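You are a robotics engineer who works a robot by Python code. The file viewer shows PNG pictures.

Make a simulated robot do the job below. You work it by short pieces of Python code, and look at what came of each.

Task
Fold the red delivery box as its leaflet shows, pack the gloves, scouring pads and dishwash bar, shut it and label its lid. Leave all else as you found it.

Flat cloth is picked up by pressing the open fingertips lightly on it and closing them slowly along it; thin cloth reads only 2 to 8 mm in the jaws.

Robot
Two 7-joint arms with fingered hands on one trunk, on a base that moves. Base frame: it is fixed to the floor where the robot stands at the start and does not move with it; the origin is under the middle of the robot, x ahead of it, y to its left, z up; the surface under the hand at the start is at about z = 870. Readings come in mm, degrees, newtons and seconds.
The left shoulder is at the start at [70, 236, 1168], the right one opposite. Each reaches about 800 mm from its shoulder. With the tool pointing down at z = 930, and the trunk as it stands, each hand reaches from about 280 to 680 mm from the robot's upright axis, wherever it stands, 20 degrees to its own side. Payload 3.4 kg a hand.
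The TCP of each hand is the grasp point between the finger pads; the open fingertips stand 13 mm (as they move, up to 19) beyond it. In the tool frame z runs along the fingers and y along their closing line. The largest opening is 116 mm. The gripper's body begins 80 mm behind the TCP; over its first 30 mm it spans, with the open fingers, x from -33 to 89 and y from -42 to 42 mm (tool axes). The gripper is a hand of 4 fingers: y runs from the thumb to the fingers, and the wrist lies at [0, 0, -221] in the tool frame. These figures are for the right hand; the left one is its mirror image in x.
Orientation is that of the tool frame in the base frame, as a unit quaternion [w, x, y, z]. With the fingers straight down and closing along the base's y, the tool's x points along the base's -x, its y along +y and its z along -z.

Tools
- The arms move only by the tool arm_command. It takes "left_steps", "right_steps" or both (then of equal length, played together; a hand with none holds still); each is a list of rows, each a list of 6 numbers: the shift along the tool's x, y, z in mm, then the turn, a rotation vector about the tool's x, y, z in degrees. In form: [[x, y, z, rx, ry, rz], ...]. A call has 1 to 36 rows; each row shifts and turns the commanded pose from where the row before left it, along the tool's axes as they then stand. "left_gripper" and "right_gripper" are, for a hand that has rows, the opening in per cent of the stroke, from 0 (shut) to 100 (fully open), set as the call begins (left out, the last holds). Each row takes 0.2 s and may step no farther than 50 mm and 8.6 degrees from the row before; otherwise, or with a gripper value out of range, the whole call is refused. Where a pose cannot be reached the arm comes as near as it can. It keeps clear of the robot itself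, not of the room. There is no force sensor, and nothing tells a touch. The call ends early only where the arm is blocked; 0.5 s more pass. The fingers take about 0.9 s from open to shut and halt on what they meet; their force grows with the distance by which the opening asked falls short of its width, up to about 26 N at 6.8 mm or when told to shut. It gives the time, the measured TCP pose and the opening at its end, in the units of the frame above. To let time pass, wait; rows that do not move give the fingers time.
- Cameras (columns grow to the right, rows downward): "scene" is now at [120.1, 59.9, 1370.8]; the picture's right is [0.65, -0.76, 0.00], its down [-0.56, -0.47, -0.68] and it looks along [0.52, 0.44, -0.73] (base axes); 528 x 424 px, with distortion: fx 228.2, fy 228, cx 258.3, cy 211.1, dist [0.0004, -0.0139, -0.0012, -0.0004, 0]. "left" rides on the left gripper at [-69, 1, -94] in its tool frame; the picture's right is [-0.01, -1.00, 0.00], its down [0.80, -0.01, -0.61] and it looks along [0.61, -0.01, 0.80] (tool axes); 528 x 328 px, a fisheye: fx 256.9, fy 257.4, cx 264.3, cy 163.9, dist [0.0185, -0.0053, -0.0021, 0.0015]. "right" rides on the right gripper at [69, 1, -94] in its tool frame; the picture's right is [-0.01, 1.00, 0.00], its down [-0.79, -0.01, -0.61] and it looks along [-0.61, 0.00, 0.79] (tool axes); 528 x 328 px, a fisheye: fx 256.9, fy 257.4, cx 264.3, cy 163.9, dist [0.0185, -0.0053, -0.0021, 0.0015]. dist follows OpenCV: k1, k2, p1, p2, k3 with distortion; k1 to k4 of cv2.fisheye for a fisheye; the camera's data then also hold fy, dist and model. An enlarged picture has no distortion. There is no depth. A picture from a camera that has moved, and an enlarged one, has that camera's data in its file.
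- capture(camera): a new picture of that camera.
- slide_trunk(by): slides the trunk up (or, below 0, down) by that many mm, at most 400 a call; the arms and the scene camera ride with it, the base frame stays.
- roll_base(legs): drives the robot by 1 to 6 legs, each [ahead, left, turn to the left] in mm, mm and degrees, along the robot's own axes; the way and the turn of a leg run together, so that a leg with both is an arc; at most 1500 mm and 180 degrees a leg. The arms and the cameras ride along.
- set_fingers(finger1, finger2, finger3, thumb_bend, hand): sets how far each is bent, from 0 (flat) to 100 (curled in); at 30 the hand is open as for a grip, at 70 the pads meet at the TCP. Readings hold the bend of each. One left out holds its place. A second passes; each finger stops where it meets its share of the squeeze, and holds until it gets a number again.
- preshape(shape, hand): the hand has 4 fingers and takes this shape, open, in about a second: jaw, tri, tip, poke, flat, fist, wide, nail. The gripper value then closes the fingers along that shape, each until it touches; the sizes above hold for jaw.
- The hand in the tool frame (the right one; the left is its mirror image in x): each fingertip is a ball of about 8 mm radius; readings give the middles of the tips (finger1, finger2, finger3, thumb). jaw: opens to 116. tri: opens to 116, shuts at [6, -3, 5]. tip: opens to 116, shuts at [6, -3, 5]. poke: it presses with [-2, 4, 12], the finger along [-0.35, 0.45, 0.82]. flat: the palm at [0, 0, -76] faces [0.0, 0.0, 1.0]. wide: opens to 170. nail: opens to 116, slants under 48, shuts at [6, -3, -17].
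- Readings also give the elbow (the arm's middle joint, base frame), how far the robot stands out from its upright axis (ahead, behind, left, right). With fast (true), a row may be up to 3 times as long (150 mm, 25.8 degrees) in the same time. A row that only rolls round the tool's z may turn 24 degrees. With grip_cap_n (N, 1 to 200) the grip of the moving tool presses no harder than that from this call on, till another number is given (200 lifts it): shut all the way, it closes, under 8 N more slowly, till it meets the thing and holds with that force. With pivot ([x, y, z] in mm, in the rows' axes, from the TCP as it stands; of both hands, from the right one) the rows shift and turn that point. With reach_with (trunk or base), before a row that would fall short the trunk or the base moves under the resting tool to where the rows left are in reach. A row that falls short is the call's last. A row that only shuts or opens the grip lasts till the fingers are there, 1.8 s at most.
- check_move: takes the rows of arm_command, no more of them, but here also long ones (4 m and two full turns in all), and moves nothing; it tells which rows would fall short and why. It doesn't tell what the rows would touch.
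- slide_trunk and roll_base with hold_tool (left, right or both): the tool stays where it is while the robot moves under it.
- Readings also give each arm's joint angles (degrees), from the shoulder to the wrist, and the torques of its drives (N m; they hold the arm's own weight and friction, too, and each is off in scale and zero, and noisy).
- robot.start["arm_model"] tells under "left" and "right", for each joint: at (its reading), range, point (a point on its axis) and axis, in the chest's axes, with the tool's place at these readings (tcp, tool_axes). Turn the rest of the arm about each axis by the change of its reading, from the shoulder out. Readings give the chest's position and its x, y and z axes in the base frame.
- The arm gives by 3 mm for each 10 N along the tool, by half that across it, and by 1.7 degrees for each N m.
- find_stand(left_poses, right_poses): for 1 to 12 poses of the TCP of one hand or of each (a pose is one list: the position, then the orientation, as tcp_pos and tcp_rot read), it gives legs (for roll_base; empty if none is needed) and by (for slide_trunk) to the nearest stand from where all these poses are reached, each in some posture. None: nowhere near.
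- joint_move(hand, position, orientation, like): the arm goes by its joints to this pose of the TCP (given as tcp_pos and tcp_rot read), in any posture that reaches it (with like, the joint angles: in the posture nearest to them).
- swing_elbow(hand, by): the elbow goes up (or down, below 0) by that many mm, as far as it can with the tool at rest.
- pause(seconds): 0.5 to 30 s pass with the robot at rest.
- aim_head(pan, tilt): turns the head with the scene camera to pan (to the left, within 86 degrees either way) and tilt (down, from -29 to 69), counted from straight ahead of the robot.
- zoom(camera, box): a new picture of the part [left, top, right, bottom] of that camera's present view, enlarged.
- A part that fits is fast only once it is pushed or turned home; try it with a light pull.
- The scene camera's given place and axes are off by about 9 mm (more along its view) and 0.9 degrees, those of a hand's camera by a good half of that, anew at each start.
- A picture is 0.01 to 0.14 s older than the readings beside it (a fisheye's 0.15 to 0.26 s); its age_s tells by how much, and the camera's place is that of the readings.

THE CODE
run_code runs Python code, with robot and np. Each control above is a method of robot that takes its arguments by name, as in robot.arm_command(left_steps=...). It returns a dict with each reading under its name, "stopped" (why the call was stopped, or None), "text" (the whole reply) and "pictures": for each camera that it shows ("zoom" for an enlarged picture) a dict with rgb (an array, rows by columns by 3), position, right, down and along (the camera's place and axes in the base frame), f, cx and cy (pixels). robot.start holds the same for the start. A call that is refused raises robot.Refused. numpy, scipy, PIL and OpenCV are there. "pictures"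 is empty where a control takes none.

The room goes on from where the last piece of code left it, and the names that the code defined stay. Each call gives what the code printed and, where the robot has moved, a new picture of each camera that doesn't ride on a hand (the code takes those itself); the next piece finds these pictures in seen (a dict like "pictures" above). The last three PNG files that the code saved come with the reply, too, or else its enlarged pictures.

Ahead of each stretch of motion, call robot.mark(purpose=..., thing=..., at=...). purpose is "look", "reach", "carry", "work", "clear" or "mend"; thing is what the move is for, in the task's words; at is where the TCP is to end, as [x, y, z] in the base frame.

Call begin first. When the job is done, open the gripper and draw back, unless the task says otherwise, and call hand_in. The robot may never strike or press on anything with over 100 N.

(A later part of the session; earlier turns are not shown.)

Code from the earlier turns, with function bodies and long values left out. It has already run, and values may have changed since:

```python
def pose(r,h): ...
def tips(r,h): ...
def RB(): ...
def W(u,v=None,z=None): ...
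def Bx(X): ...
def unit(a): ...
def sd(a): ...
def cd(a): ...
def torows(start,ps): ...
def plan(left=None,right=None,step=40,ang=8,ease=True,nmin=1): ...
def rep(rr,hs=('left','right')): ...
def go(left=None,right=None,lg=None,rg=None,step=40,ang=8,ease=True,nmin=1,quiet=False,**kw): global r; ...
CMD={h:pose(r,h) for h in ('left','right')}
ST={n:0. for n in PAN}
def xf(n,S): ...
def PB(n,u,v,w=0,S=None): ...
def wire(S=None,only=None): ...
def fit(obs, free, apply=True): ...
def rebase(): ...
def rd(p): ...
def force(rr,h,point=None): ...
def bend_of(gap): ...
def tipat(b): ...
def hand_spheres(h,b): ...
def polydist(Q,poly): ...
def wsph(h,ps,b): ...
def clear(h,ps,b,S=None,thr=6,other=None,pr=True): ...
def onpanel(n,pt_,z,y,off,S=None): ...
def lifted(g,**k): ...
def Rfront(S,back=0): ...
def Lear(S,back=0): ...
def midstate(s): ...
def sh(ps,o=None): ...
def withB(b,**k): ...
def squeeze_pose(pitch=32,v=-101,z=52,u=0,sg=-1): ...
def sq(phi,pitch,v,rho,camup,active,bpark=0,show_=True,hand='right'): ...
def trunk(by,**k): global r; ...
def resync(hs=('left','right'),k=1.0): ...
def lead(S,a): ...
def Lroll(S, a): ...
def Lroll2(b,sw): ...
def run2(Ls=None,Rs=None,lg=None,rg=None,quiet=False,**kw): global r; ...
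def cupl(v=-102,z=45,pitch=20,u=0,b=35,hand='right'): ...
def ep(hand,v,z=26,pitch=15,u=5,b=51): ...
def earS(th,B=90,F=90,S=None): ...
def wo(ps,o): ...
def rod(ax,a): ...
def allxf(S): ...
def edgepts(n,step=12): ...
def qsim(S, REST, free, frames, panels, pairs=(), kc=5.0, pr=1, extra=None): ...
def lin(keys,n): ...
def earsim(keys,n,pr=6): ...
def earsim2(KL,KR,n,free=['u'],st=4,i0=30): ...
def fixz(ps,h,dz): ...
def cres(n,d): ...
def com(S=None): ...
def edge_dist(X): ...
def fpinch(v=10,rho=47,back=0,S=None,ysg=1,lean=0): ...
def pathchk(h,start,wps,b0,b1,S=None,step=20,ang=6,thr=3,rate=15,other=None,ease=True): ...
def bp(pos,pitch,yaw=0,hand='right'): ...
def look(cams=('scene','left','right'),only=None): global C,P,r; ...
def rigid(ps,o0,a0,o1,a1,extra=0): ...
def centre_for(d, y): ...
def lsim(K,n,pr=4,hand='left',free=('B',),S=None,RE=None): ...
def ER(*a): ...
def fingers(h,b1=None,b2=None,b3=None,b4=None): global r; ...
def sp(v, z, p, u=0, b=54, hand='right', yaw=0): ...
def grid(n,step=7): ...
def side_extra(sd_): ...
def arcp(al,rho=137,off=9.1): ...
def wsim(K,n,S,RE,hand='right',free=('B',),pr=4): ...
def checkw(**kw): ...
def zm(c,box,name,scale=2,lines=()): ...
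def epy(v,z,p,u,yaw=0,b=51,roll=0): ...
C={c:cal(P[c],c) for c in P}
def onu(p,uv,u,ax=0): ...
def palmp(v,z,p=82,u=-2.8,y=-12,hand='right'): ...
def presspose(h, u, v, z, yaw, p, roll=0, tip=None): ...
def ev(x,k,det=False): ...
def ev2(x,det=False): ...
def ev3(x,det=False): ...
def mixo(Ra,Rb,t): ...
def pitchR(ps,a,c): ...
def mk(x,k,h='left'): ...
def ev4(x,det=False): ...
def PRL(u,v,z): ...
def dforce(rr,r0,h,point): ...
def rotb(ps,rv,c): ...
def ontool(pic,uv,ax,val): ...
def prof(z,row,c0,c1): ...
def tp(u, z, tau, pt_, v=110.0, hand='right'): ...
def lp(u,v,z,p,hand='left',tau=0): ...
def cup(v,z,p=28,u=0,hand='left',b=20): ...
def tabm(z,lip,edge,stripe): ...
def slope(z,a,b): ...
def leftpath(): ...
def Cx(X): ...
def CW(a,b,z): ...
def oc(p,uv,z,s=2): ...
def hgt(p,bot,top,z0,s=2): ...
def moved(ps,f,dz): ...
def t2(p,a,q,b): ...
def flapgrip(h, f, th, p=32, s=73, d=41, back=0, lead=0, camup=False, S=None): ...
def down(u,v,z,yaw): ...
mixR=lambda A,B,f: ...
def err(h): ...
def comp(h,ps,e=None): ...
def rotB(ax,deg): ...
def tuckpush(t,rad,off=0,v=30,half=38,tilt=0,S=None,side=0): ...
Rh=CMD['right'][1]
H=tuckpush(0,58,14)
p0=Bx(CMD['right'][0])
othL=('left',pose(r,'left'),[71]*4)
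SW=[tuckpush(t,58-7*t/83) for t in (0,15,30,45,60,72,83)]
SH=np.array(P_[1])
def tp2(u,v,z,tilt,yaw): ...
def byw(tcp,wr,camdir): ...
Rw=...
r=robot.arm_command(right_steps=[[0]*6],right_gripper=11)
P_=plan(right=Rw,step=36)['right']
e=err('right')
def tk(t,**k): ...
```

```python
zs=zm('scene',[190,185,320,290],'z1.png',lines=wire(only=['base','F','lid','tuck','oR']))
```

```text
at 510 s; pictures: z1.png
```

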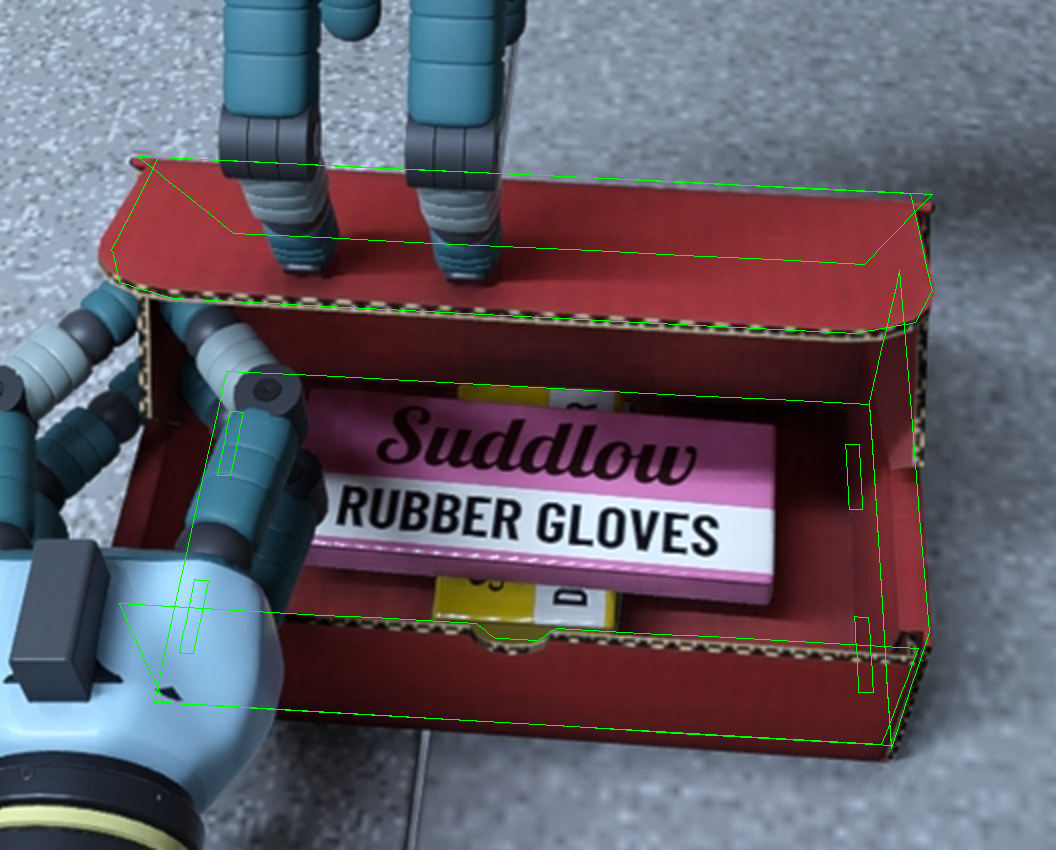

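```python
pr=C['right']
obs=[(zs,(132,162),2,'lid',259,102),(zs,(933,209),2,'lid',259,-102),(zs,(170,298),2,'tuck',324.5,77),(zs,(860,335),2,'tuck',324.5,-77),(zs,(889,760),2,'base',-64,-114),(zs,(917,661),2,'F',-135,-110),(zs,(513,652),2,'F',-124,0),
     (pr,(511,426),2,'lid',259,102),(pr,(700,430),2,'tuck',324.5,77),(pr,(397,298),2,'B',135,110)]
fit(obs,['u','v','yaw','lid','tuck','B']); rebase()
print(PB('lid',259,0).round(1))
othL=('left',pose(r,'left'),[71]*4)
for t in (76,80,84): print(t,{k:v for k,v in clear('left',pose(r,'left'),[71]*4,S=dict(ST,tuck=t),thr=10,pr=False).items() if k[1]=='tuck'})
```

```text
{'u': -3.1, 'v': 0.7, 'yaw': -0.4, 'lid': 32.3, 'tuck': 36.6, 'B': 88.6} res [0.6 0.8 1.7 1.6 0.7 0.5 0.5 0.8 2.8 4.5]
box [422.6 146.8] 8.0 counter edge u at v=-230,0,230: [-128.8, -126.4, -123.9]
[  1.2   0.  179.6]
76 {}
80 {('prox2', 'tuck'): 9.6}
84 {('fin2', 'tuck'): 8.9, ('prox2', 'tuck'): 5.6}
at 510 s; pictures: none, as the robot has not moved
```

```python
e=err('right')
go(right=[comp('right',tuckpush(t,56-4*t/85),e) for t in (45,55,65,75,85)],step=7)
ST.update(tuck=85)
look(only=['base','F','oL','oR','B','lid','tuck','fL','fR']); print(Bx(tuckpush(85,52)[0]))
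zs=zm('scene',[190,185,320,290],'z1.png',lines=wire(only=['base','F','lid','tuck','oR']))
```

```text
t 512.6 rows 8
right tcp [-13.8  29.5 170.9] err [ 0.8  2.  -3.4] [-1.3  1.  -0.1] w 60.2 bend [49.0, 49.0, 50.0, 49.0] 
   tips [[-52.0, 10.8, 166.3], [-52.0, 48.0, 165.6], [24.2, 48.6, 167.3], [24.3, 11.2, 165.7]] 
   q [93.8, 1.8, -82.1, 77.8, 92.3, -98.8, -104.3] tau [11.51, 1.68, 6.44, -0.62, -0.37, 0.11, 0.12]
[-11.60846023  30.         170.2318348 ]
at 513 s; pictures: scene, left.png, right.png, z1.png
```

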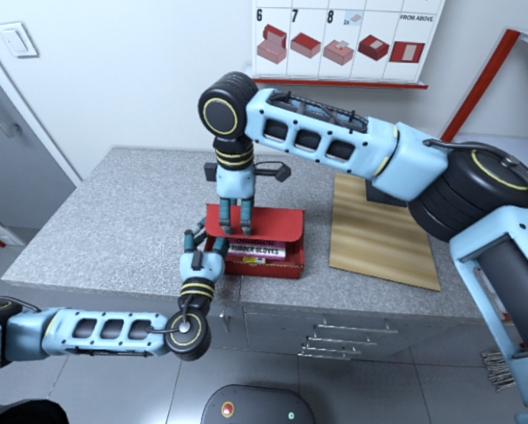

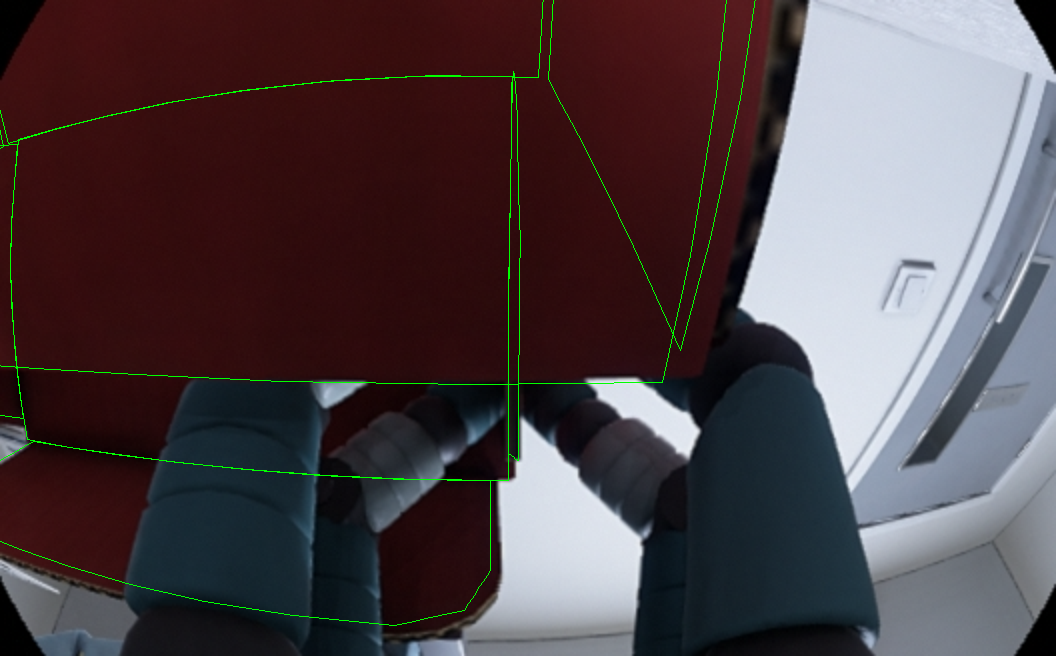

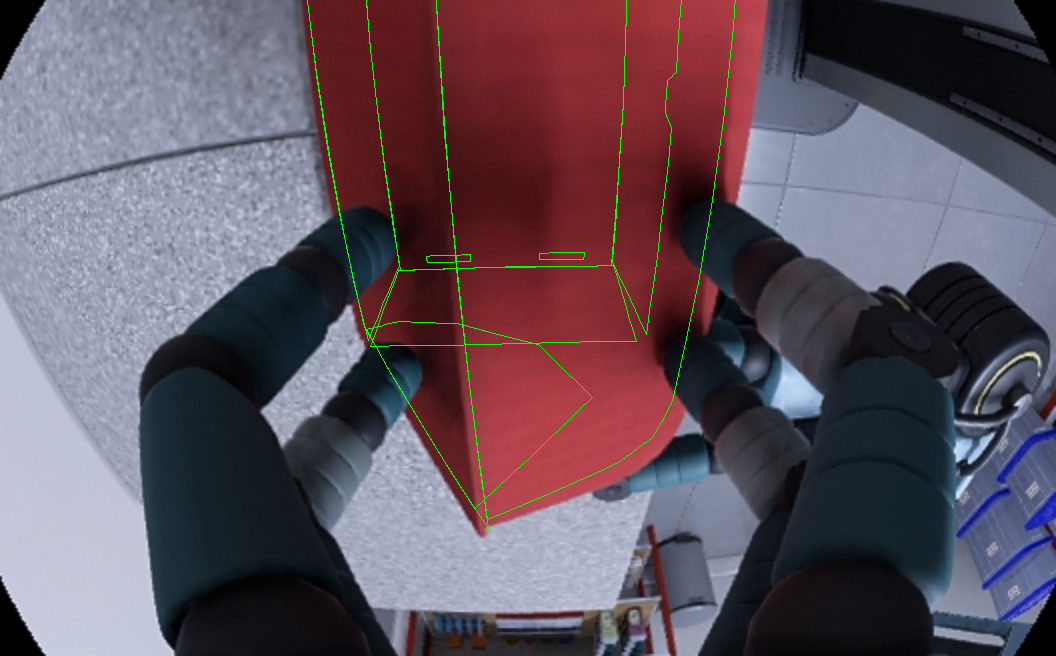

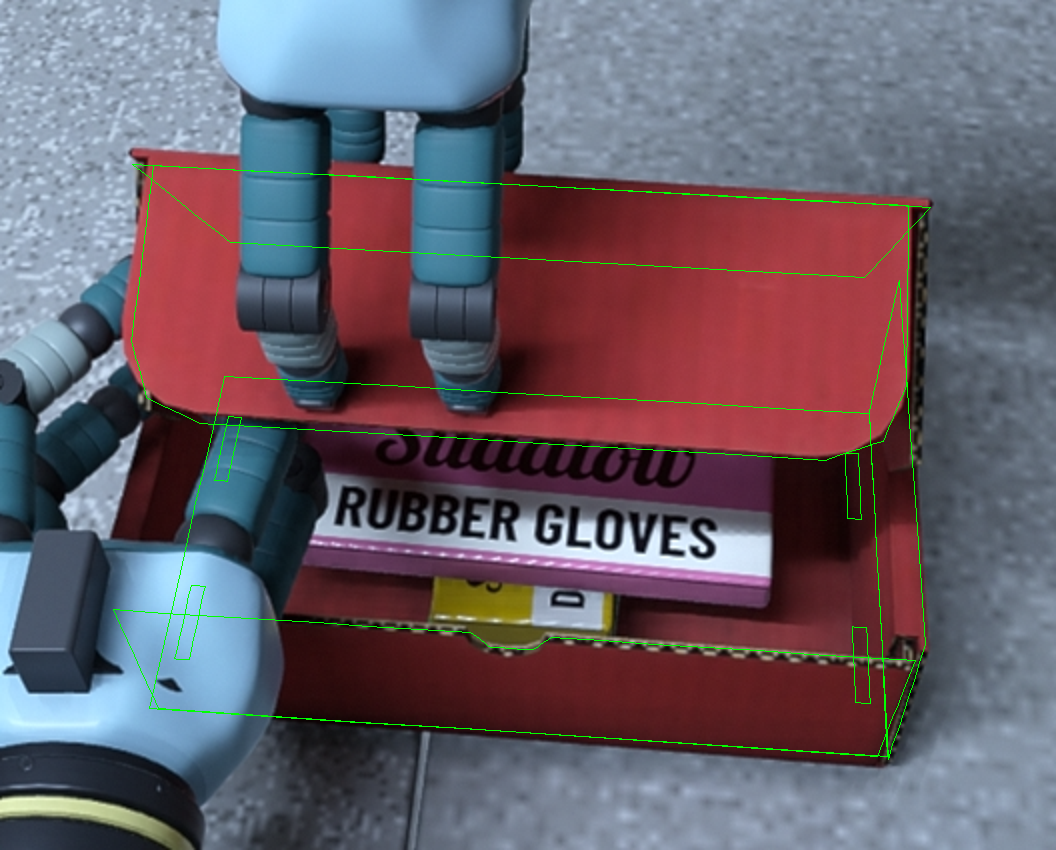

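```python
def bywL(tcp,wr,camdir):
    z=unit(np.array(tcp,float)-np.array(wr,float)); x=-np.array(camdir,float); x=unit(x-z*(x@z)); return (W(tcp),RB()@np.stack([x,np.cross(z,x),z],1))
eL=err('left'); pL=Bx(pose(r,'left')[0]); RLh=pose(r,'left')[1]; print(pL,Bx(pose(r,'left')[0]-221*RLh[:,2]))
Lw0=[(W(pL+[-22,0,-1]),RLh),bywL((-48,106,114),(-268,93,114),(0,0,-1)),bywL((-58,172,118),(-266,98,112),(0,.05,-1)),bywL((-30,205,130),(-232,135,170),(-.1,.1,-1))]
othR=('right',pose(r,'right'),[49]*4)
pathchk('left',pose(r,'left'),Lw0,[64]*4,[64]*4,thr=9,other=othR)
Lw=[comp('left',q,eL) for q in Lw0]
print(robot.check_move(left_steps=torows(CMD['left'],Lw))['text'])
```

```text
[ -7.54684699  99.39136255 115.1       ] [-228.18757063   87.12123421  117.94868744]
left 10 rows {'fin2/tuck': (3.2, 1.5), 'prox2/tuck': (3.4, 0.5), 'tip3/fL': (5.7, 0.5), 'fin3/fL': (8.0, 0.5), 'tip4/fL': (4.6, 0.5), 'fin4/fL': (6.9, 0.5), 'tip2/fL': (3.8, 3.5), 'fin2/fL': (7.5, 4.0)}
left hand would fall short: row 4 (row 4: joint 4 at its end (1 is at the shoulder); short by 16.0 mm and 5.0 degrees; the last pose is in reach with the trunk moved by 50.0 mm; with reach_with the robot looks for a place from which the rows are in reach)
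left fingertips at the last pose, as now bent (base frame): [[364.0, 341.0, 982.0], [374.0, 341.0, 1019.0], [368.0, 351.0, 1021.0], [359.0, 353.0, 984.0]]
at 513 s; pictures: scene
```

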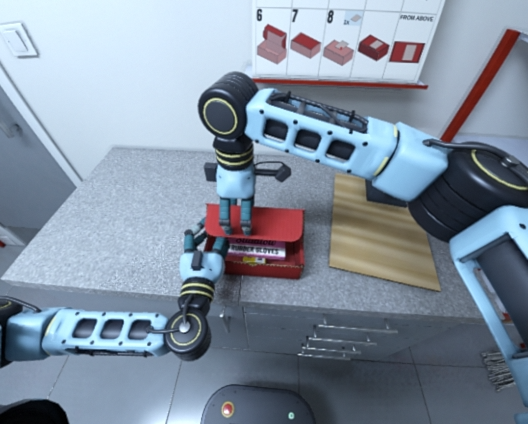

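```python
Lw0=[(W(pL+[-22,1,-2]),RLh),bywL((-50,106,112),(-270,93,112),(0,0,-1)),bywL((-58,172,116),(-266,98,110),(0,.05,-1)),bywL((-20,215,120),(-228,145,125),(0,.05,-1))]
Lw=[comp('left',q,eL) for q in Lw0]
o=robot.check_move(left_steps=torows(CMD['left'],plan(left=Lw,step=22)['left']))['text']; print(o[:200])
if o.startswith('every'):
    robot.mark(purpose='clear',thing='left flap of the lid',at=Lw0[-1][0].tolist())
    r=robot.arm_command(left_steps=[[0]*6],left_gripper=11)
    go(left=Lw,step=22)
    look(only=['base','F','oL','oR','B','lid','tuck','fL','fR']); rep(r,['right'])
    zs=zm('scene',[190,185,320,290],'z1.png',lines=wire(only=['base','F','lid','tuck','oR','oL']))
```

```text
every row is in reach
left fingertips at the last pose, as now bent (base frame): [[376.0, 353.0, 973.0], [379.0, 352.0, 1011.0], [373.0, 363.0, 1011.0], [371.0, 365.0, 974.0]]
t 516.8 rows 10
left tcp [-22.9 215.5 121.9] err [-9.   1.5 -0.1] [-0.1 -0.4  1. ] w 18.9 bend [63.0, 64.0, 64.0, 63.0] 
   tips [[-12.9, 200.7, 102.6], [-12.5, 199.9, 140.7], [-24.1, 232.6, 141.6], [-24.7, 234.7, 103.9]] 
   q [23.3, 62.8, -75.8, 139.3, -51.7, -95.6, 5.4] tau [4.39, 6.12, 3.8, 5.53, -0.74, -0.09, 0.02]
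right tcp [-13.8  29.6 170.4] err [ 0.8  2.1 -3.9] [-1.3  0.8  0. ] w 59.6 bend [49.0, 50.0, 50.0, 49.0] 
   tips [[-51.9, 10.8, 165.7], [-51.8, 49.5, 165.3], [24.2, 48.8, 166.9], [24.4, 11.4, 165.3]] 
   q [93.6, 1.9, -82.3, 78.0, 92.1, -98.6, -104.3] tau [12.11, 1.87, 6.8, -0.61, -0.45, 0.18, 0.14]
at 517 s; pictures: scene, left.png, right.png, z1.png
```

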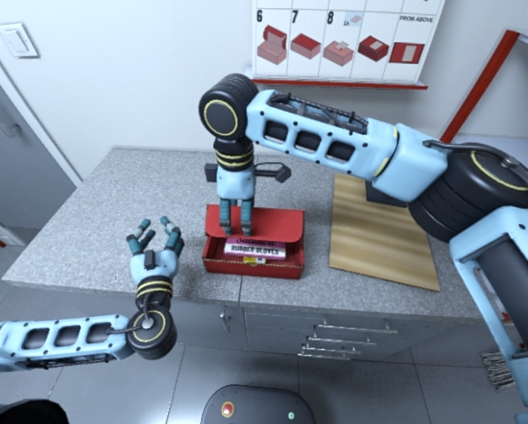

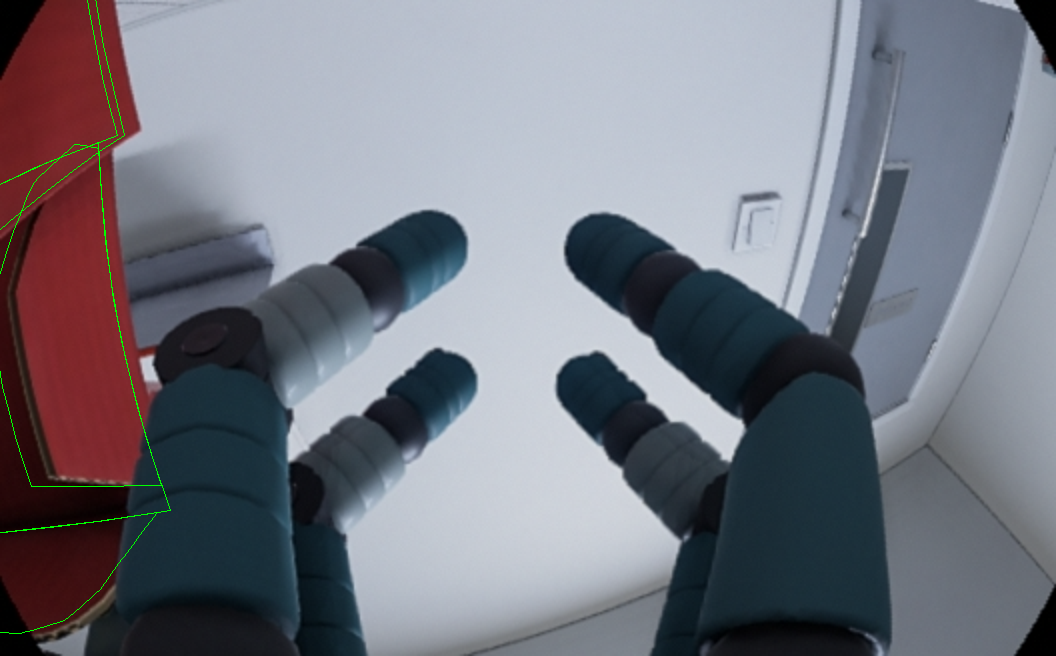

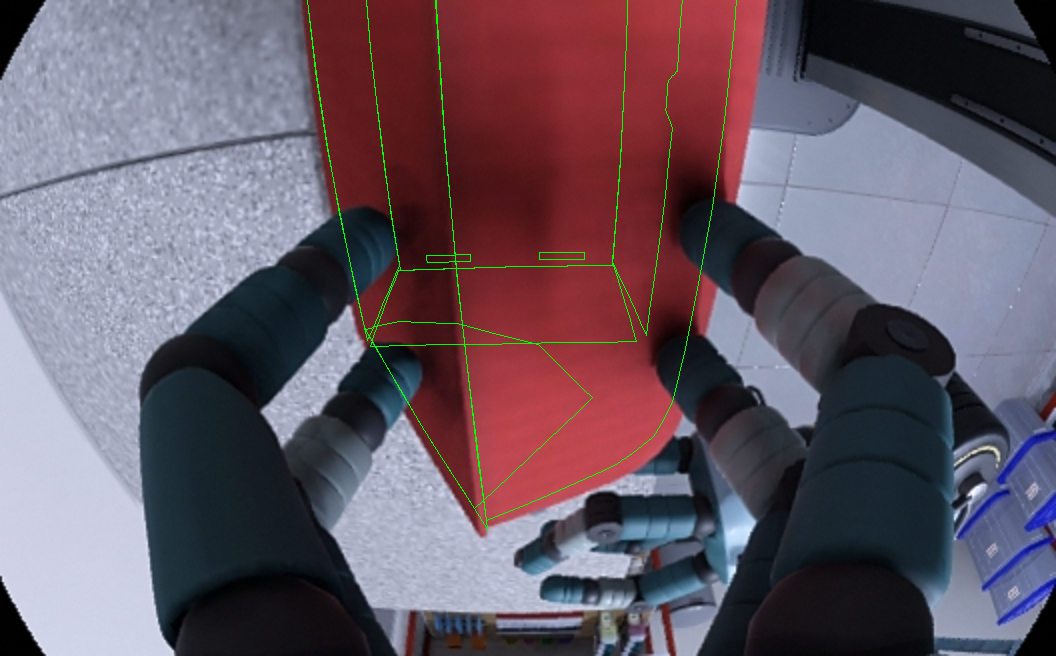

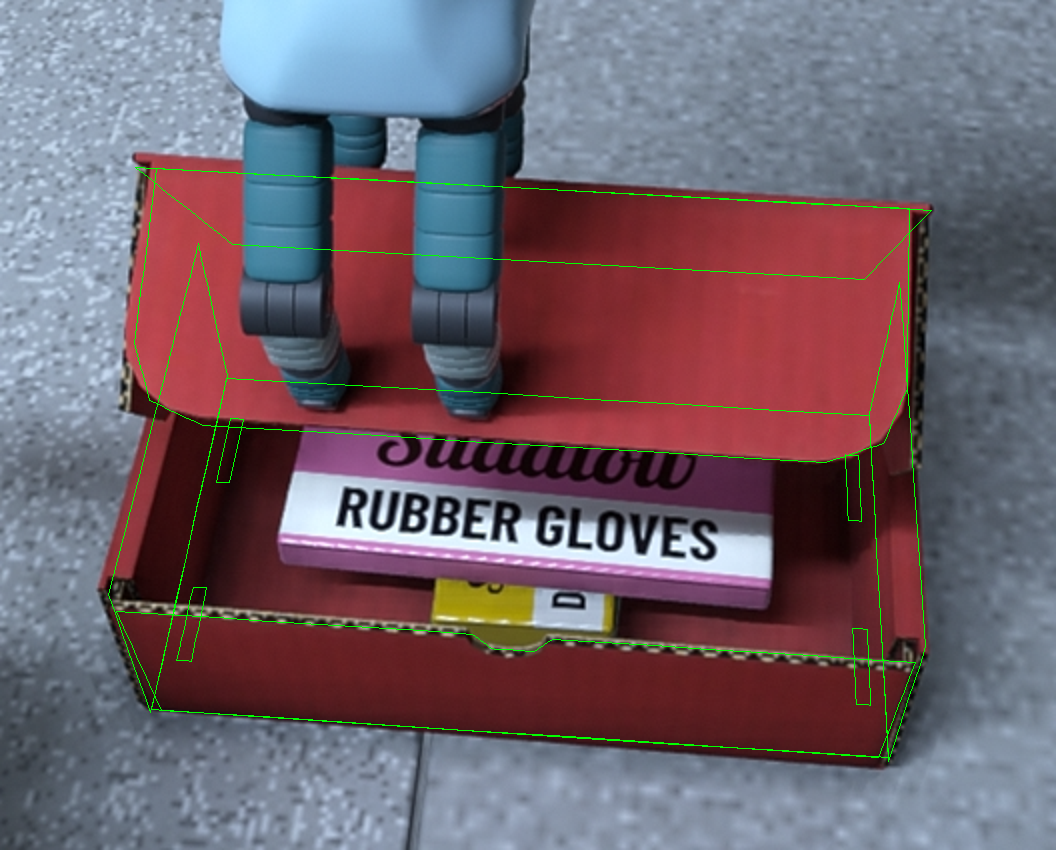

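```python
from scipy.optimize import brentq
def straddle(th,t,rad,v=30,span=76.3,gap=0,S=None):
    S=dict(ST if S is None else S,lid=th,tuck=t); P=PB('tuck',259+rad,v,-9.2,S=S); Rl,tl=xf('lid',S)
    def f(a):
        Q=P+span*np.array([cd(a),0,sd(a)]); return -((Q-tl)@Rl)[2]-9.2-gap
    a=brentq(f,-40,60); R=rotB([0,-1,0],a)@down(0,0,0,90)[1]
    Q=P+span*np.array([cd(a),0,sd(a)])
    return (W(P)-R@np.array([0,span/2,5]),R),a,((Q-tl)@Rl)[0]-135,P,PB('tuck',324.5,v,-1.2,S=S)
path=[(32.3,85,53),(34,92,52),(38,98,50),(43,103,48),(48,107,46),(53,109,44),(58,110,42),(62,110,40),(66,109,38)]
for th,t,rad in path:
    q,a,s,P,tip=straddle(th,t,rad); print(th,t,'tilt',round(a,1),'rear s',round(s),'front tip',P.round(0),'tuck tip',tip.round(0),end=' ')
    clear('right',q,[49]*4,S=dict(ST,lid=th,tuck=t),thr=3)
print(PB('F',-135,0,1.15))
```

```text
32.3 85 tilt -5.8 rear s 92 front tip [-51.  30. 165.] tuck tip [-58.  30. 152.] right {'tip3/lid': 0.4, 'tip4/lid': 0.4, 'tip1/tuck': 0.3, 'tip2/tuck': 0.3}
34 92 tilt -3.7 rear s 86 front tip [-50.  30. 156.] tuck tip [-57.  30. 141.] right {'tip3/lid': 0.4, 'tip4/lid': 0.4, 'tip1/tuck': 0.3, 'tip2/tuck': 0.3}
38 98 tilt -1.6 rear s 79 front tip [-51.  30. 144.] tuck tip [-57.  30. 128.] right {'tip3/lid': 0.4, 'tip4/lid': 0.4, 'tip1/tuck': 0.4, 'tip2/tuck': 0.4}
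43 103 tilt 1.1 rear s 73 front tip [-53.  30. 132.] tuck tip [-56.  30. 113.] right {'tip3/lid': 0.4, 'tip4/lid': 0.4, 'tip1/tuck': 0.4, 'tip2/tuck': 0.4}
48 107 tilt 3.7 rear s 67 front tip [-54.  30. 121.] tuck tip [-55.  30. 100.] right {'tip3/lid': 0.4, 'tip4/lid': 0.4, 'tip1/tuck': 0.4, 'tip2/tuck': 0.4}
53 109 tilt 6.4 rear s 64 front tip [-56.  30. 112.] tuck tip [-55.  30.  89.] right {'tip3/lid': 0.3, 'tip4/lid': 0.3, 'tip1/tuck': 0.4, 'tip2/tuck': 0.4}
58 110 tilt 9.3 rear s 62 front tip [-57.  30. 103.] tuck tip [-55.  30.  78.] right {'tip3/lid': 0.3, 'tip4/lid': 0.3, 'tip1/tuck': 0.4, 'tip2/tuck': 0.4}
62 110 tilt 11.5 rear s 61 front tip [-59.  30.  96.] tuck tip [-55.  30.  70.] right {'tip3/lid': 0.3, 'tip4/lid': 0.3, 'tip1/tuck': 0.4, 'tip2/tuck': 0.4}
66 109 tilt 13.7 rear s 61 front tip [-61.  30.  90.] tuck tip [-56.  30.  61.] right {'tip3/lid': 0.3, 'tip4/lid': 0.3, 'tip1/tuck': 0.4, 'tip2/tuck': 0.4}
[-67.43665128   0.          73.07237735]
at 517 s; pictures: none, as the robot has not moved
```

```python
robot.mark(purpose='work',thing='lid and front tuck of the red box',at=straddle(66,109,38)[0][0].tolist())
e=err('right')
go(right=[comp('right',straddle(*p)[0],e) for p in path[:6]],step=8,ang=4)
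ST.update(lid=53,tuck=109)
look(only=['base','F','oL','oR','B','lid','tuck','fL','fR']); print(Bx(straddle(*path[5])[0][0]))
zs=zm('scene',[190,185,320,290],'z1.png',lines=wire(only=['base','F','lid','tuck','oR','oL']))
```

```text
t 519.1 rows 9
right tcp [-20.7  28.9 124.6] err [-1.6  1.1 -0.3] [-0.9  0.   0. ] w 60.0 bend [49.0, 49.0, 49.0, 49.0] 
   tips [[-58.5, 9.7, 115.1], [-59.2, 48.0, 115.4], [17.8, 48.4, 124.3], [17.4, 11.4, 125.1]] 
   q [89.9, 5.3, -86.7, 88.5, 82.7, -91.7, -97.6] tau [9.0, 2.59, 4.58, -0.97, -0.49, -0.07, 0.14]
[-18.30721581  30.         121.03766111]
at 519 s; pictures: scene, left.png, right.png, z1.png
```

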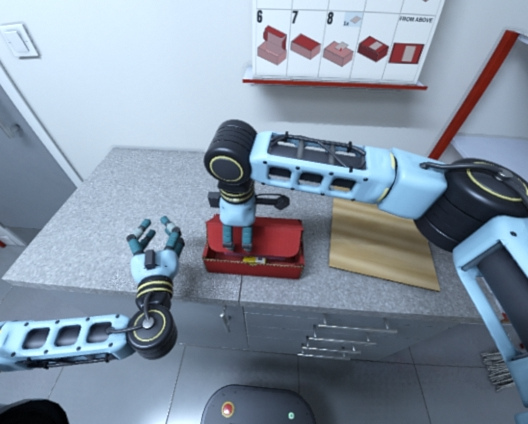

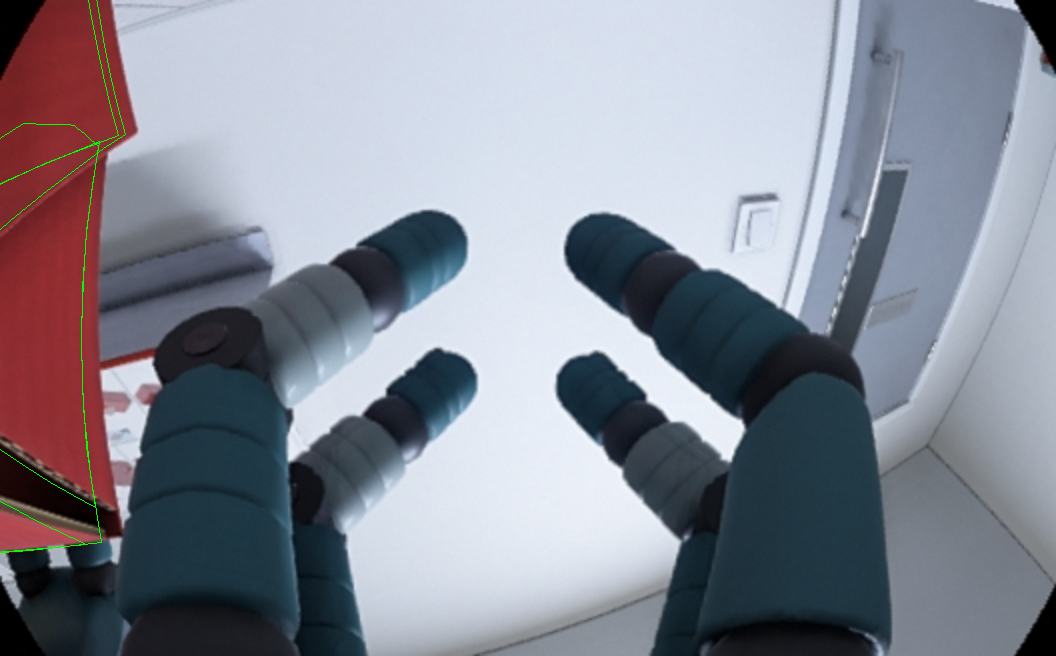

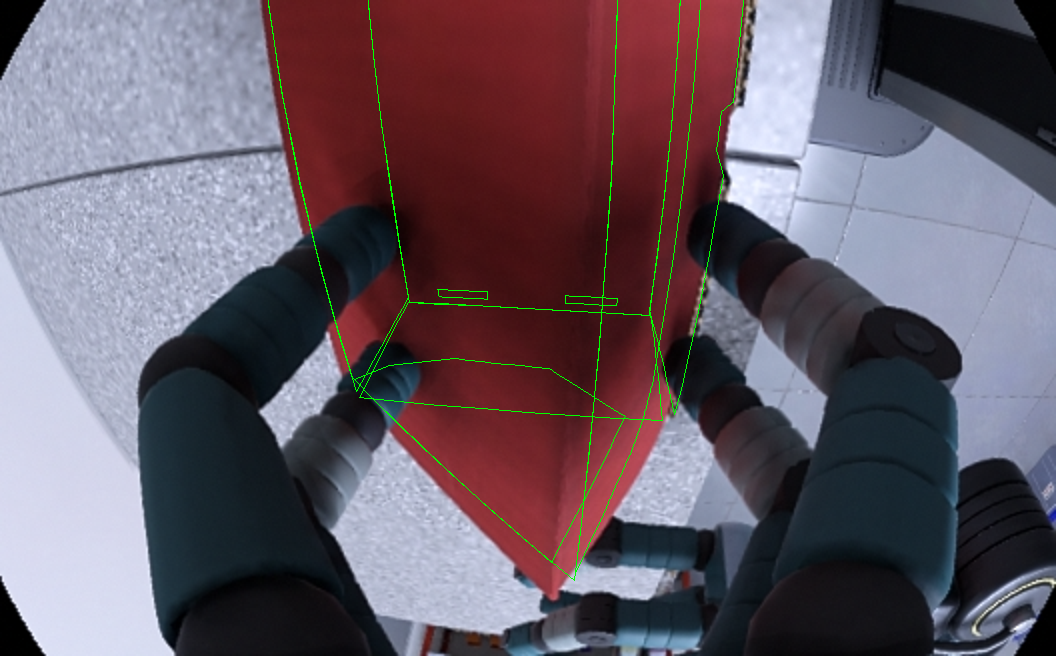

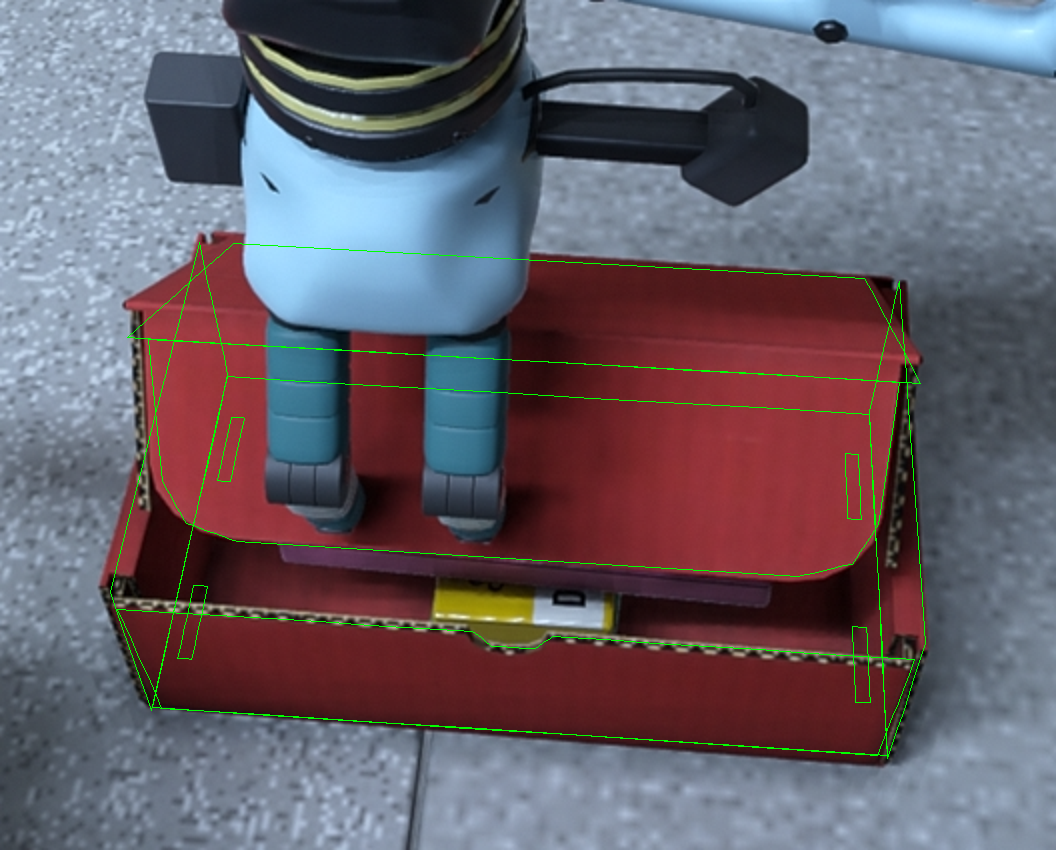

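```python
pr=C['right']; pl=C['left']
obs=[(zs,(125,303),2,'lid',259,102),(zs,(920,358),2,'lid',259,-102),(zs,(240,542),2,'tuck',324.5,77),(zs,(797,579),2,'tuck',324.5,-77),(zs,(887,765),2,'base',-64,-114),(zs,(914,661),2,'F',-135,-110),(zs,(112,603),2,'F',-135,110),(zs,(510,651),2,'F',-124,0),
     (pr,(553,600),2,'lid',259,102),(pr,(676,412),2,'F',-135,110)]
fit(obs,['u','v','yaw','lid','tuck','B','F'])
print('tuck tip',PB('tuck',324.5,77,-1.2).round(1),PB('tuck',324.5,-77,-1.2).round(1),'F top',PB('F',-135,77,1.15).round(1),PB('F',-135,-77,1.15).round(1))
zr=zm('right',[340,0,400,100],'z2.png')
# tuck edge from the two views
print(t2(zs,(520,561),pr,(733,100)))
```

```text
{'u': -1.3, 'v': 0.2, 'yaw': -0.4, 'lid': 49.9, 'tuck': 102.3, 'B': 88.0, 'F': 86.3} res [1.  0.6 3.8 1.  0.6 0.6 1.3 0.2 0.6 1.8]
tuck tip [-60.9  77.6 100.1] [-62.  -76.4 100.1] F top [-67.2  77.6  73.1] [-68.3 -76.4  73.1]
(array([-61.3,  -8.7,  96.8]), 14.4)
at 519 s; pictures: z2.png
```

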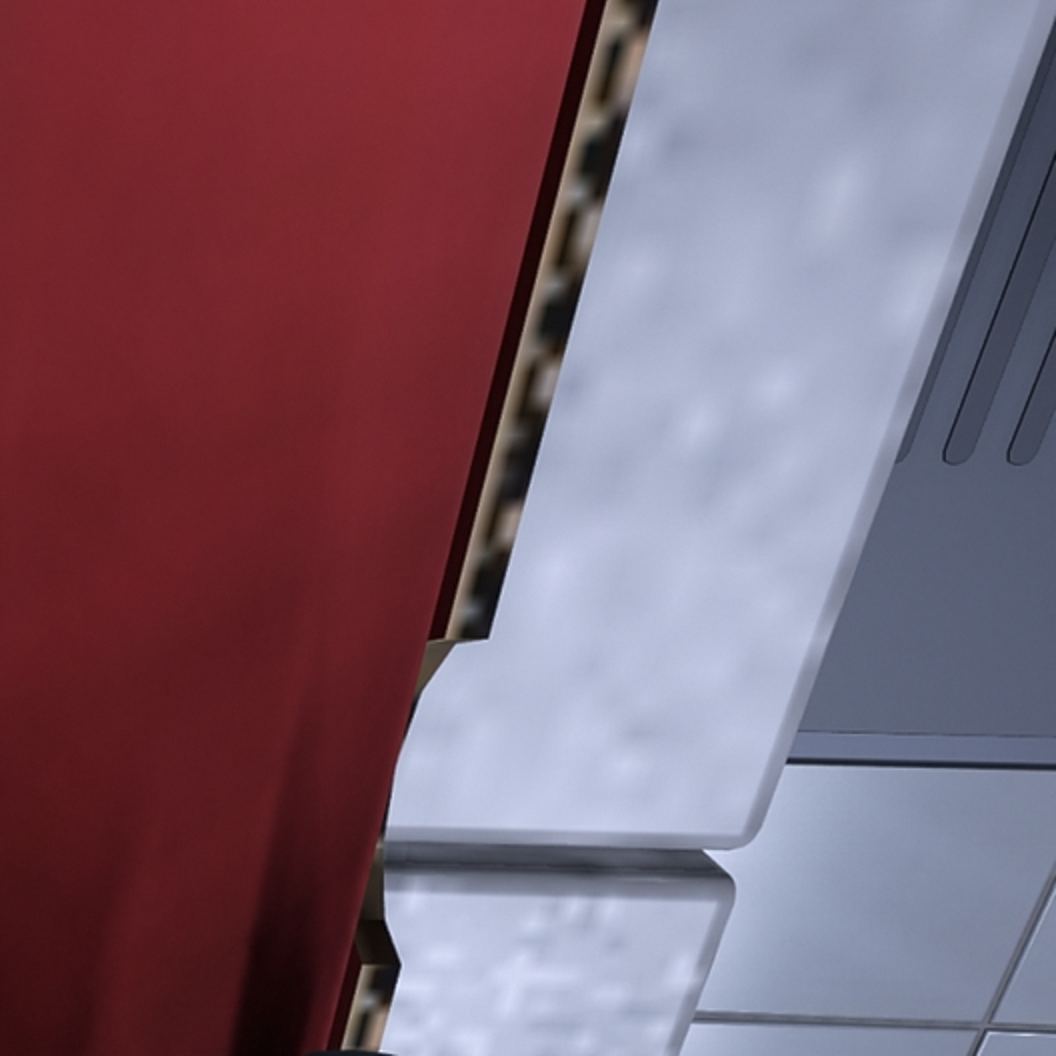

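```python
e=err('right')
path2=[(55,109.5,43),(59,110,41.5),(63,110,39.5),(67,109,37),(70,107,34)]
for p in path2:
    q,a,s,P,tip=straddle(*p); print(p,round(a,1),round(s),P.round(0),tip.round(0))
go(right=[comp('right',straddle(*p)[0],e) for p in path2],step=6,ang=3)
ST.update(lid=68,tuck=104)
look(('scene','right'),only=['base','F','oL','oR','B','lid','tuck']); print(Bx(straddle(*path2[-1])[0][0]))
zs=zm('scene',[190,185,320,290],'z1.png')
```

```text
(55, 109.5, 43) 6.8 63 [-56.  31. 109.] [-55.  31.  86.]
(59, 110, 41.5) 9.3 62 [-58.  31. 102.] [-55.  31.  77.]
(63, 110, 39.5) 11.4 61 [-59.  31.  96.] [-55.  31.  69.]
(67, 109, 37) 13.2 61 [-61.  31.  90.] [-56.  31.  61.]
(70, 107, 34) 13.6 61 [-63.  31.  86.] [-57.  31.  54.]
t 521.1 rows 6
right tcp [-24.3  28.9  98.9] err [ 0.8 -0.6 -1.8] [-0.8  0.2  0.2] w 59.1 bend [50.0, 50.0, 49.0, 48.0] 
   tips [[-59.0, 9.6, 86.1], [-59.7, 47.4, 86.3], [13.9, 48.6, 102.6], [13.0, 10.0, 104.3]] 
   q [89.4, 5.8, -91.8, 94.9, 75.7, -87.7, -91.1] tau [8.93, 1.56, 5.75, -0.26, 0.02, 0.22, 0.12]
[-26.77687495  30.61034532 100.33346696]
at 521 s; pictures: scene, scene.png, right.png, z1.png
```

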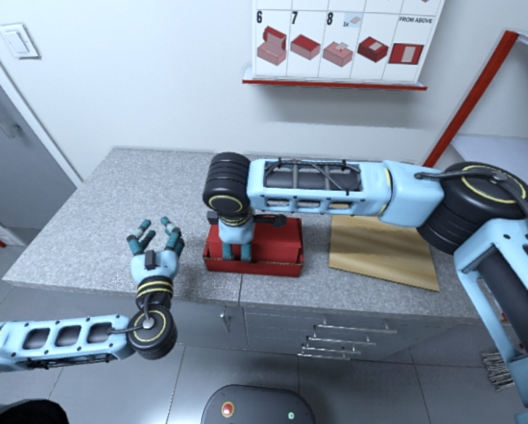

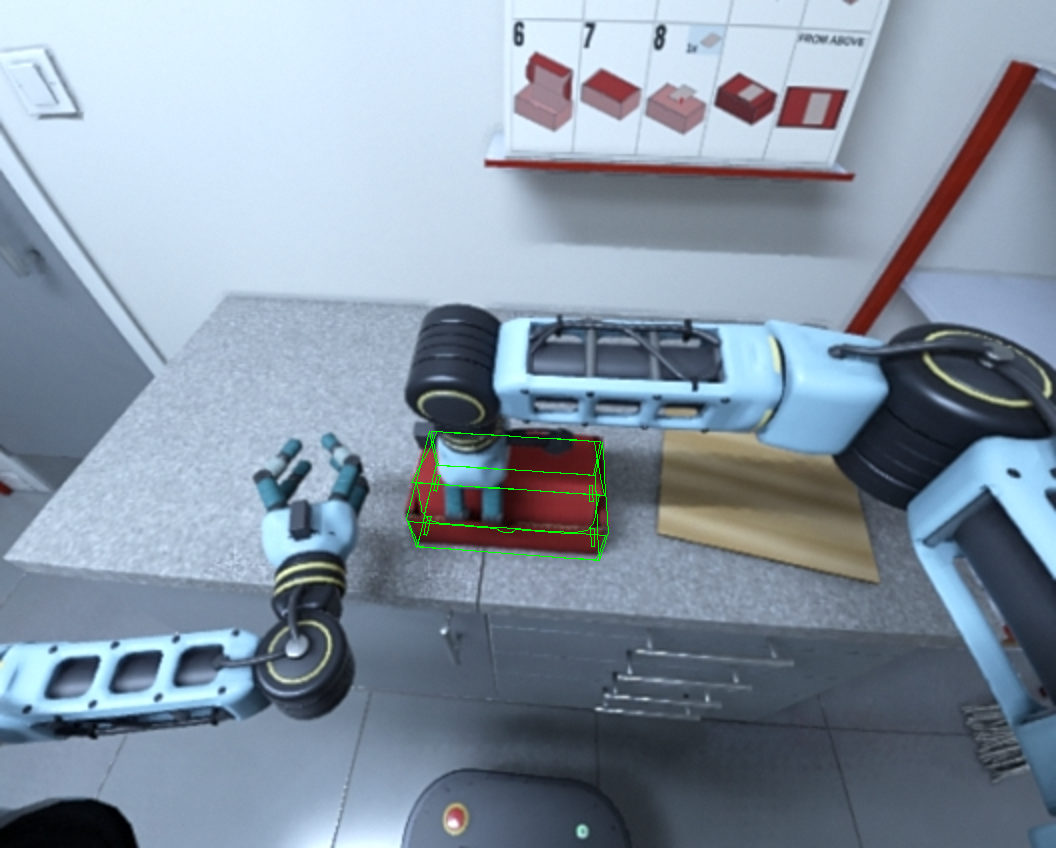

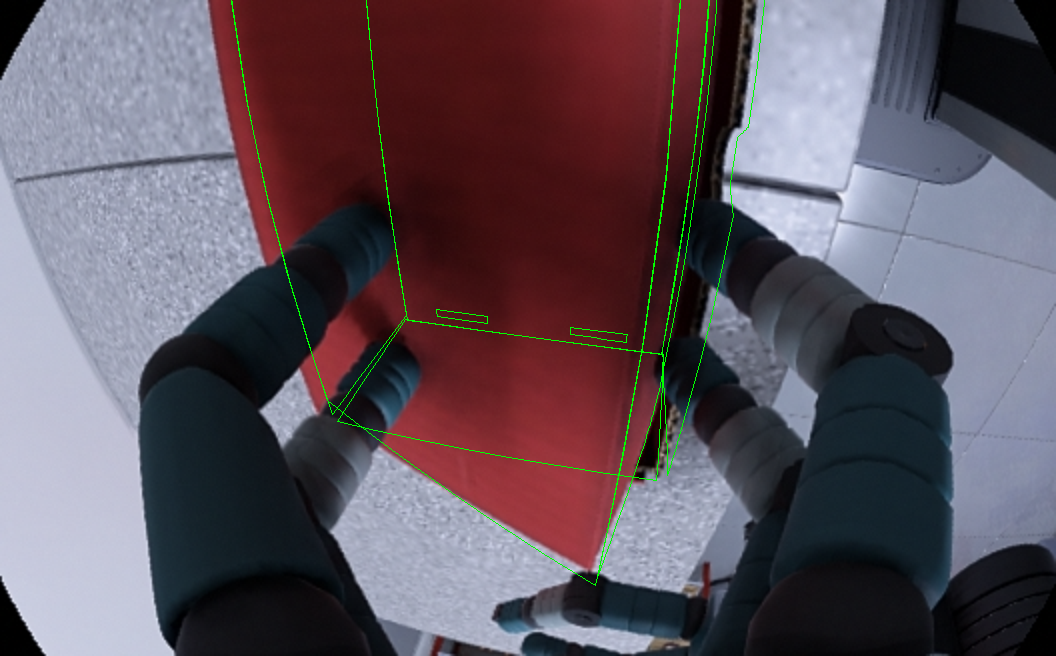

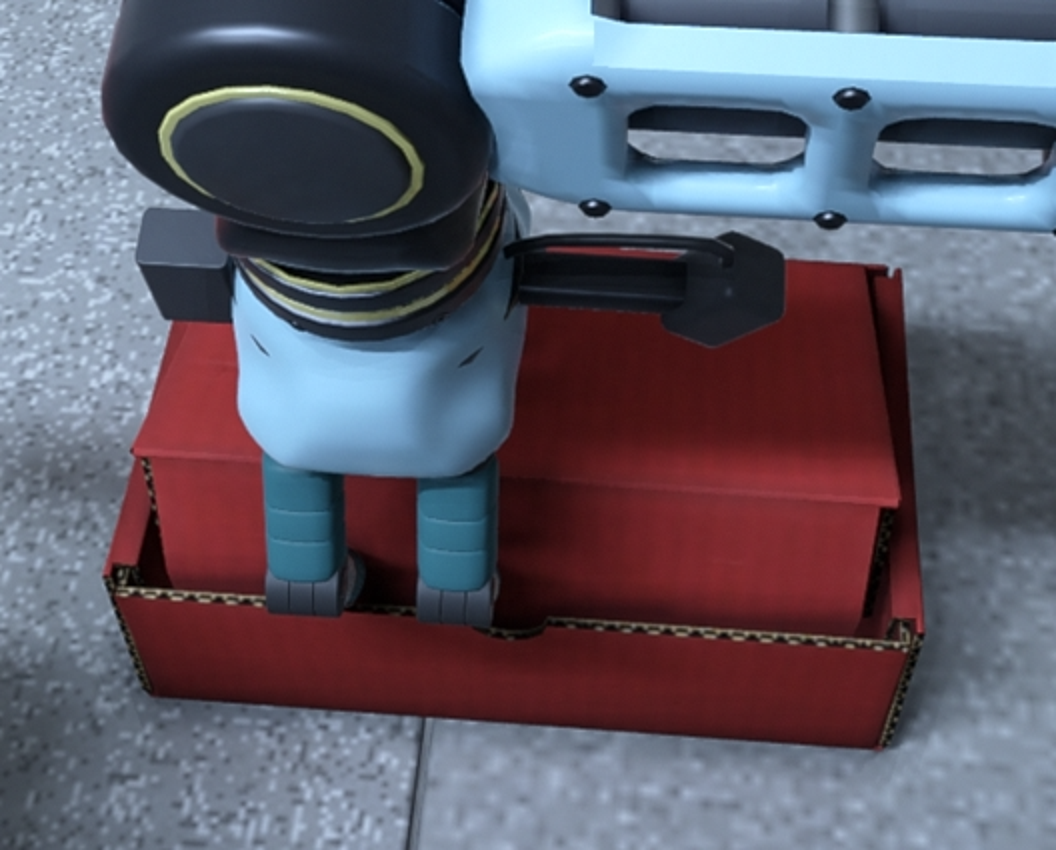

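```python
obs=[(zs,(133,452),2,'lid',259,102),(zs,(900,502),2,'lid',259,-102),(zs,(880,748),2,'base',-64,-114),(zs,(148,694),2,'base',-64,114),(zs,(908,644),2,'F',-135,-110),(zs,(119,590),2,'F',-135,110),(zs,(868,264),2,'lid',135,-102),
     (C['right'],(590,571),2,'lid',259,102),(C['right'],(655,470),2,'F',-135,110)]
fit(obs,['u','v','yaw','lid','B','F']); rebase(); rep(r,['right'])
def lidpress(th,s,tilt,dz=0,v=29,half=38):
    S=dict(ST,lid=th); P=PB('lid',135+s,v,-9.2,S=S)+[0,0,dz]; R=rotB([0,-1,0],tilt)@down(0,0,0,90)[1]
    return (W(P)-R@np.array([0,-half,5]),R)
Rl,tl=xf('lid',ST); print('rear tips on lid',((Bx(tips(r,'right'))[2:]-tl)@Rl).round(1))
c90=90+(90-ST['B'])
path3=[(ST['lid']+2,66,8),(76,73,1),(82,78,-5),(87,81,-9),(c90,83,-12)]
for p in path3:
    t=180-p[0]+(90-ST['B'])-3
    print(p,Bx(lidpress(*p)[0]).round(0),end=' '); clear('right',lidpress(*p),[49]*4,S=dict(ST,lid=p[0],tuck=t),thr=7)
```

```text
{'u': 5.3, 'v': 0.4, 'yaw': -0.3, 'lid': 69.4, 'B': 89.1, 'F': 85.8} res [0.1 0.2 1.9 0.5 0.5 0.6 3.  1.1 1.6]
box [427.8 148. ] 7.7 counter edge u at v=-230,0,230: [-132.9, -131.6, -130.4]
right tcp [-29.8  28.4  98.9] err [ 0.9 -0.6 -1.8] [-0.8  0.2  0.2] w 59.1 bend [50.0, 50.0, 49.0, 48.0] 
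   tips [[-64.3, 8.8, 86.1], [-65.2, 46.6, 86.3], [8.4, 48.2, 102.6], [7.7, 9.7, 104.3]] 
   q [89.4, 5.8, -91.8, 94.9, 75.7, -87.7, -91.1] tau [8.93, 1.56, 5.75, -0.26, 0.02, 0.22, 0.12]
rear tips on lid [[197.7  48.2  -7. ]
 [199.    9.7  -8.2]]
(np.float64(71.43514451513536), 66, 8) [-33.  29. 104.] right {'tip3/lid': 0.3, 'fin3/lid': 6.7, 'tip4/lid': 0.3, 'fin4/lid': 6.7}
(76, 73, 1) [-42.  29. 105.] right {'tip3/lid': 0.2, 'fin3/lid': 6.8, 'tip4/lid': 0.2, 'fin4/lid': 6.8}
(82, 78, -5) [-49.  29. 103.] right {'tip3/lid': 0.1, 'fin3/lid': 6.5, 'tip4/lid': 0.1, 'fin4/lid': 6.5}
(87, 81, -9) [-53.  29.  99.] right {'tip3/lid': 0.1, 'fin3/lid': 6.1, 'tip4/lid': 0.1, 'fin4/lid': 6.1}
(np.float64(90.93037112323445), 83, -12) [-55.  29.  95.] right {'tip3/lid': -0.0, 'fin3/lid': 5.7, 'tip4/lid': -0.0, 'fin4/lid': 5.7}
at 521 s; pictures: none, as the robot has not moved
```

```python
robot.mark(purpose='work',thing='lid of the red box',at=lidpress(*path3[-1])[0].tolist())
e=err('right')
go(right=[comp('right',lidpress(*p,dz=-2),e) for p in path3],step=6,ang=4)
ST.update(lid=c90,tuck=90)
look(('scene','right'),only=['base','F','oL','oR','B','lid']); print(Bx(lidpress(*path3[-1],dz=-2)[0]))
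zs=zm('scene',[190,185,320,290],'z1.png')
```

```text
t 523.3 rows 8
right tcp [-53.5  29.2  93.6] err [ 2.3 -0.4 -1.3] [-0.9  0.  -0. ] w 59.1 bend [50.0, 49.0, 49.0, 50.0] 
   tips [[-91.4, 10.5, 96.7], [-91.6, 48.3, 96.3], [-17.2, 48.5, 80.6], [-18.5, 10.7, 81.1]] 
   q [83.6, 1.8, -85.3, 76.8, 93.9, -96.0, -104.8] tau [8.38, 0.27, 4.69, 0.98, 0.46, -0.06, 0.14]
[-54.96096292  29.          93.1818902 ]
at 523 s; pictures: scene, scene.png, right.png, z1.png
```

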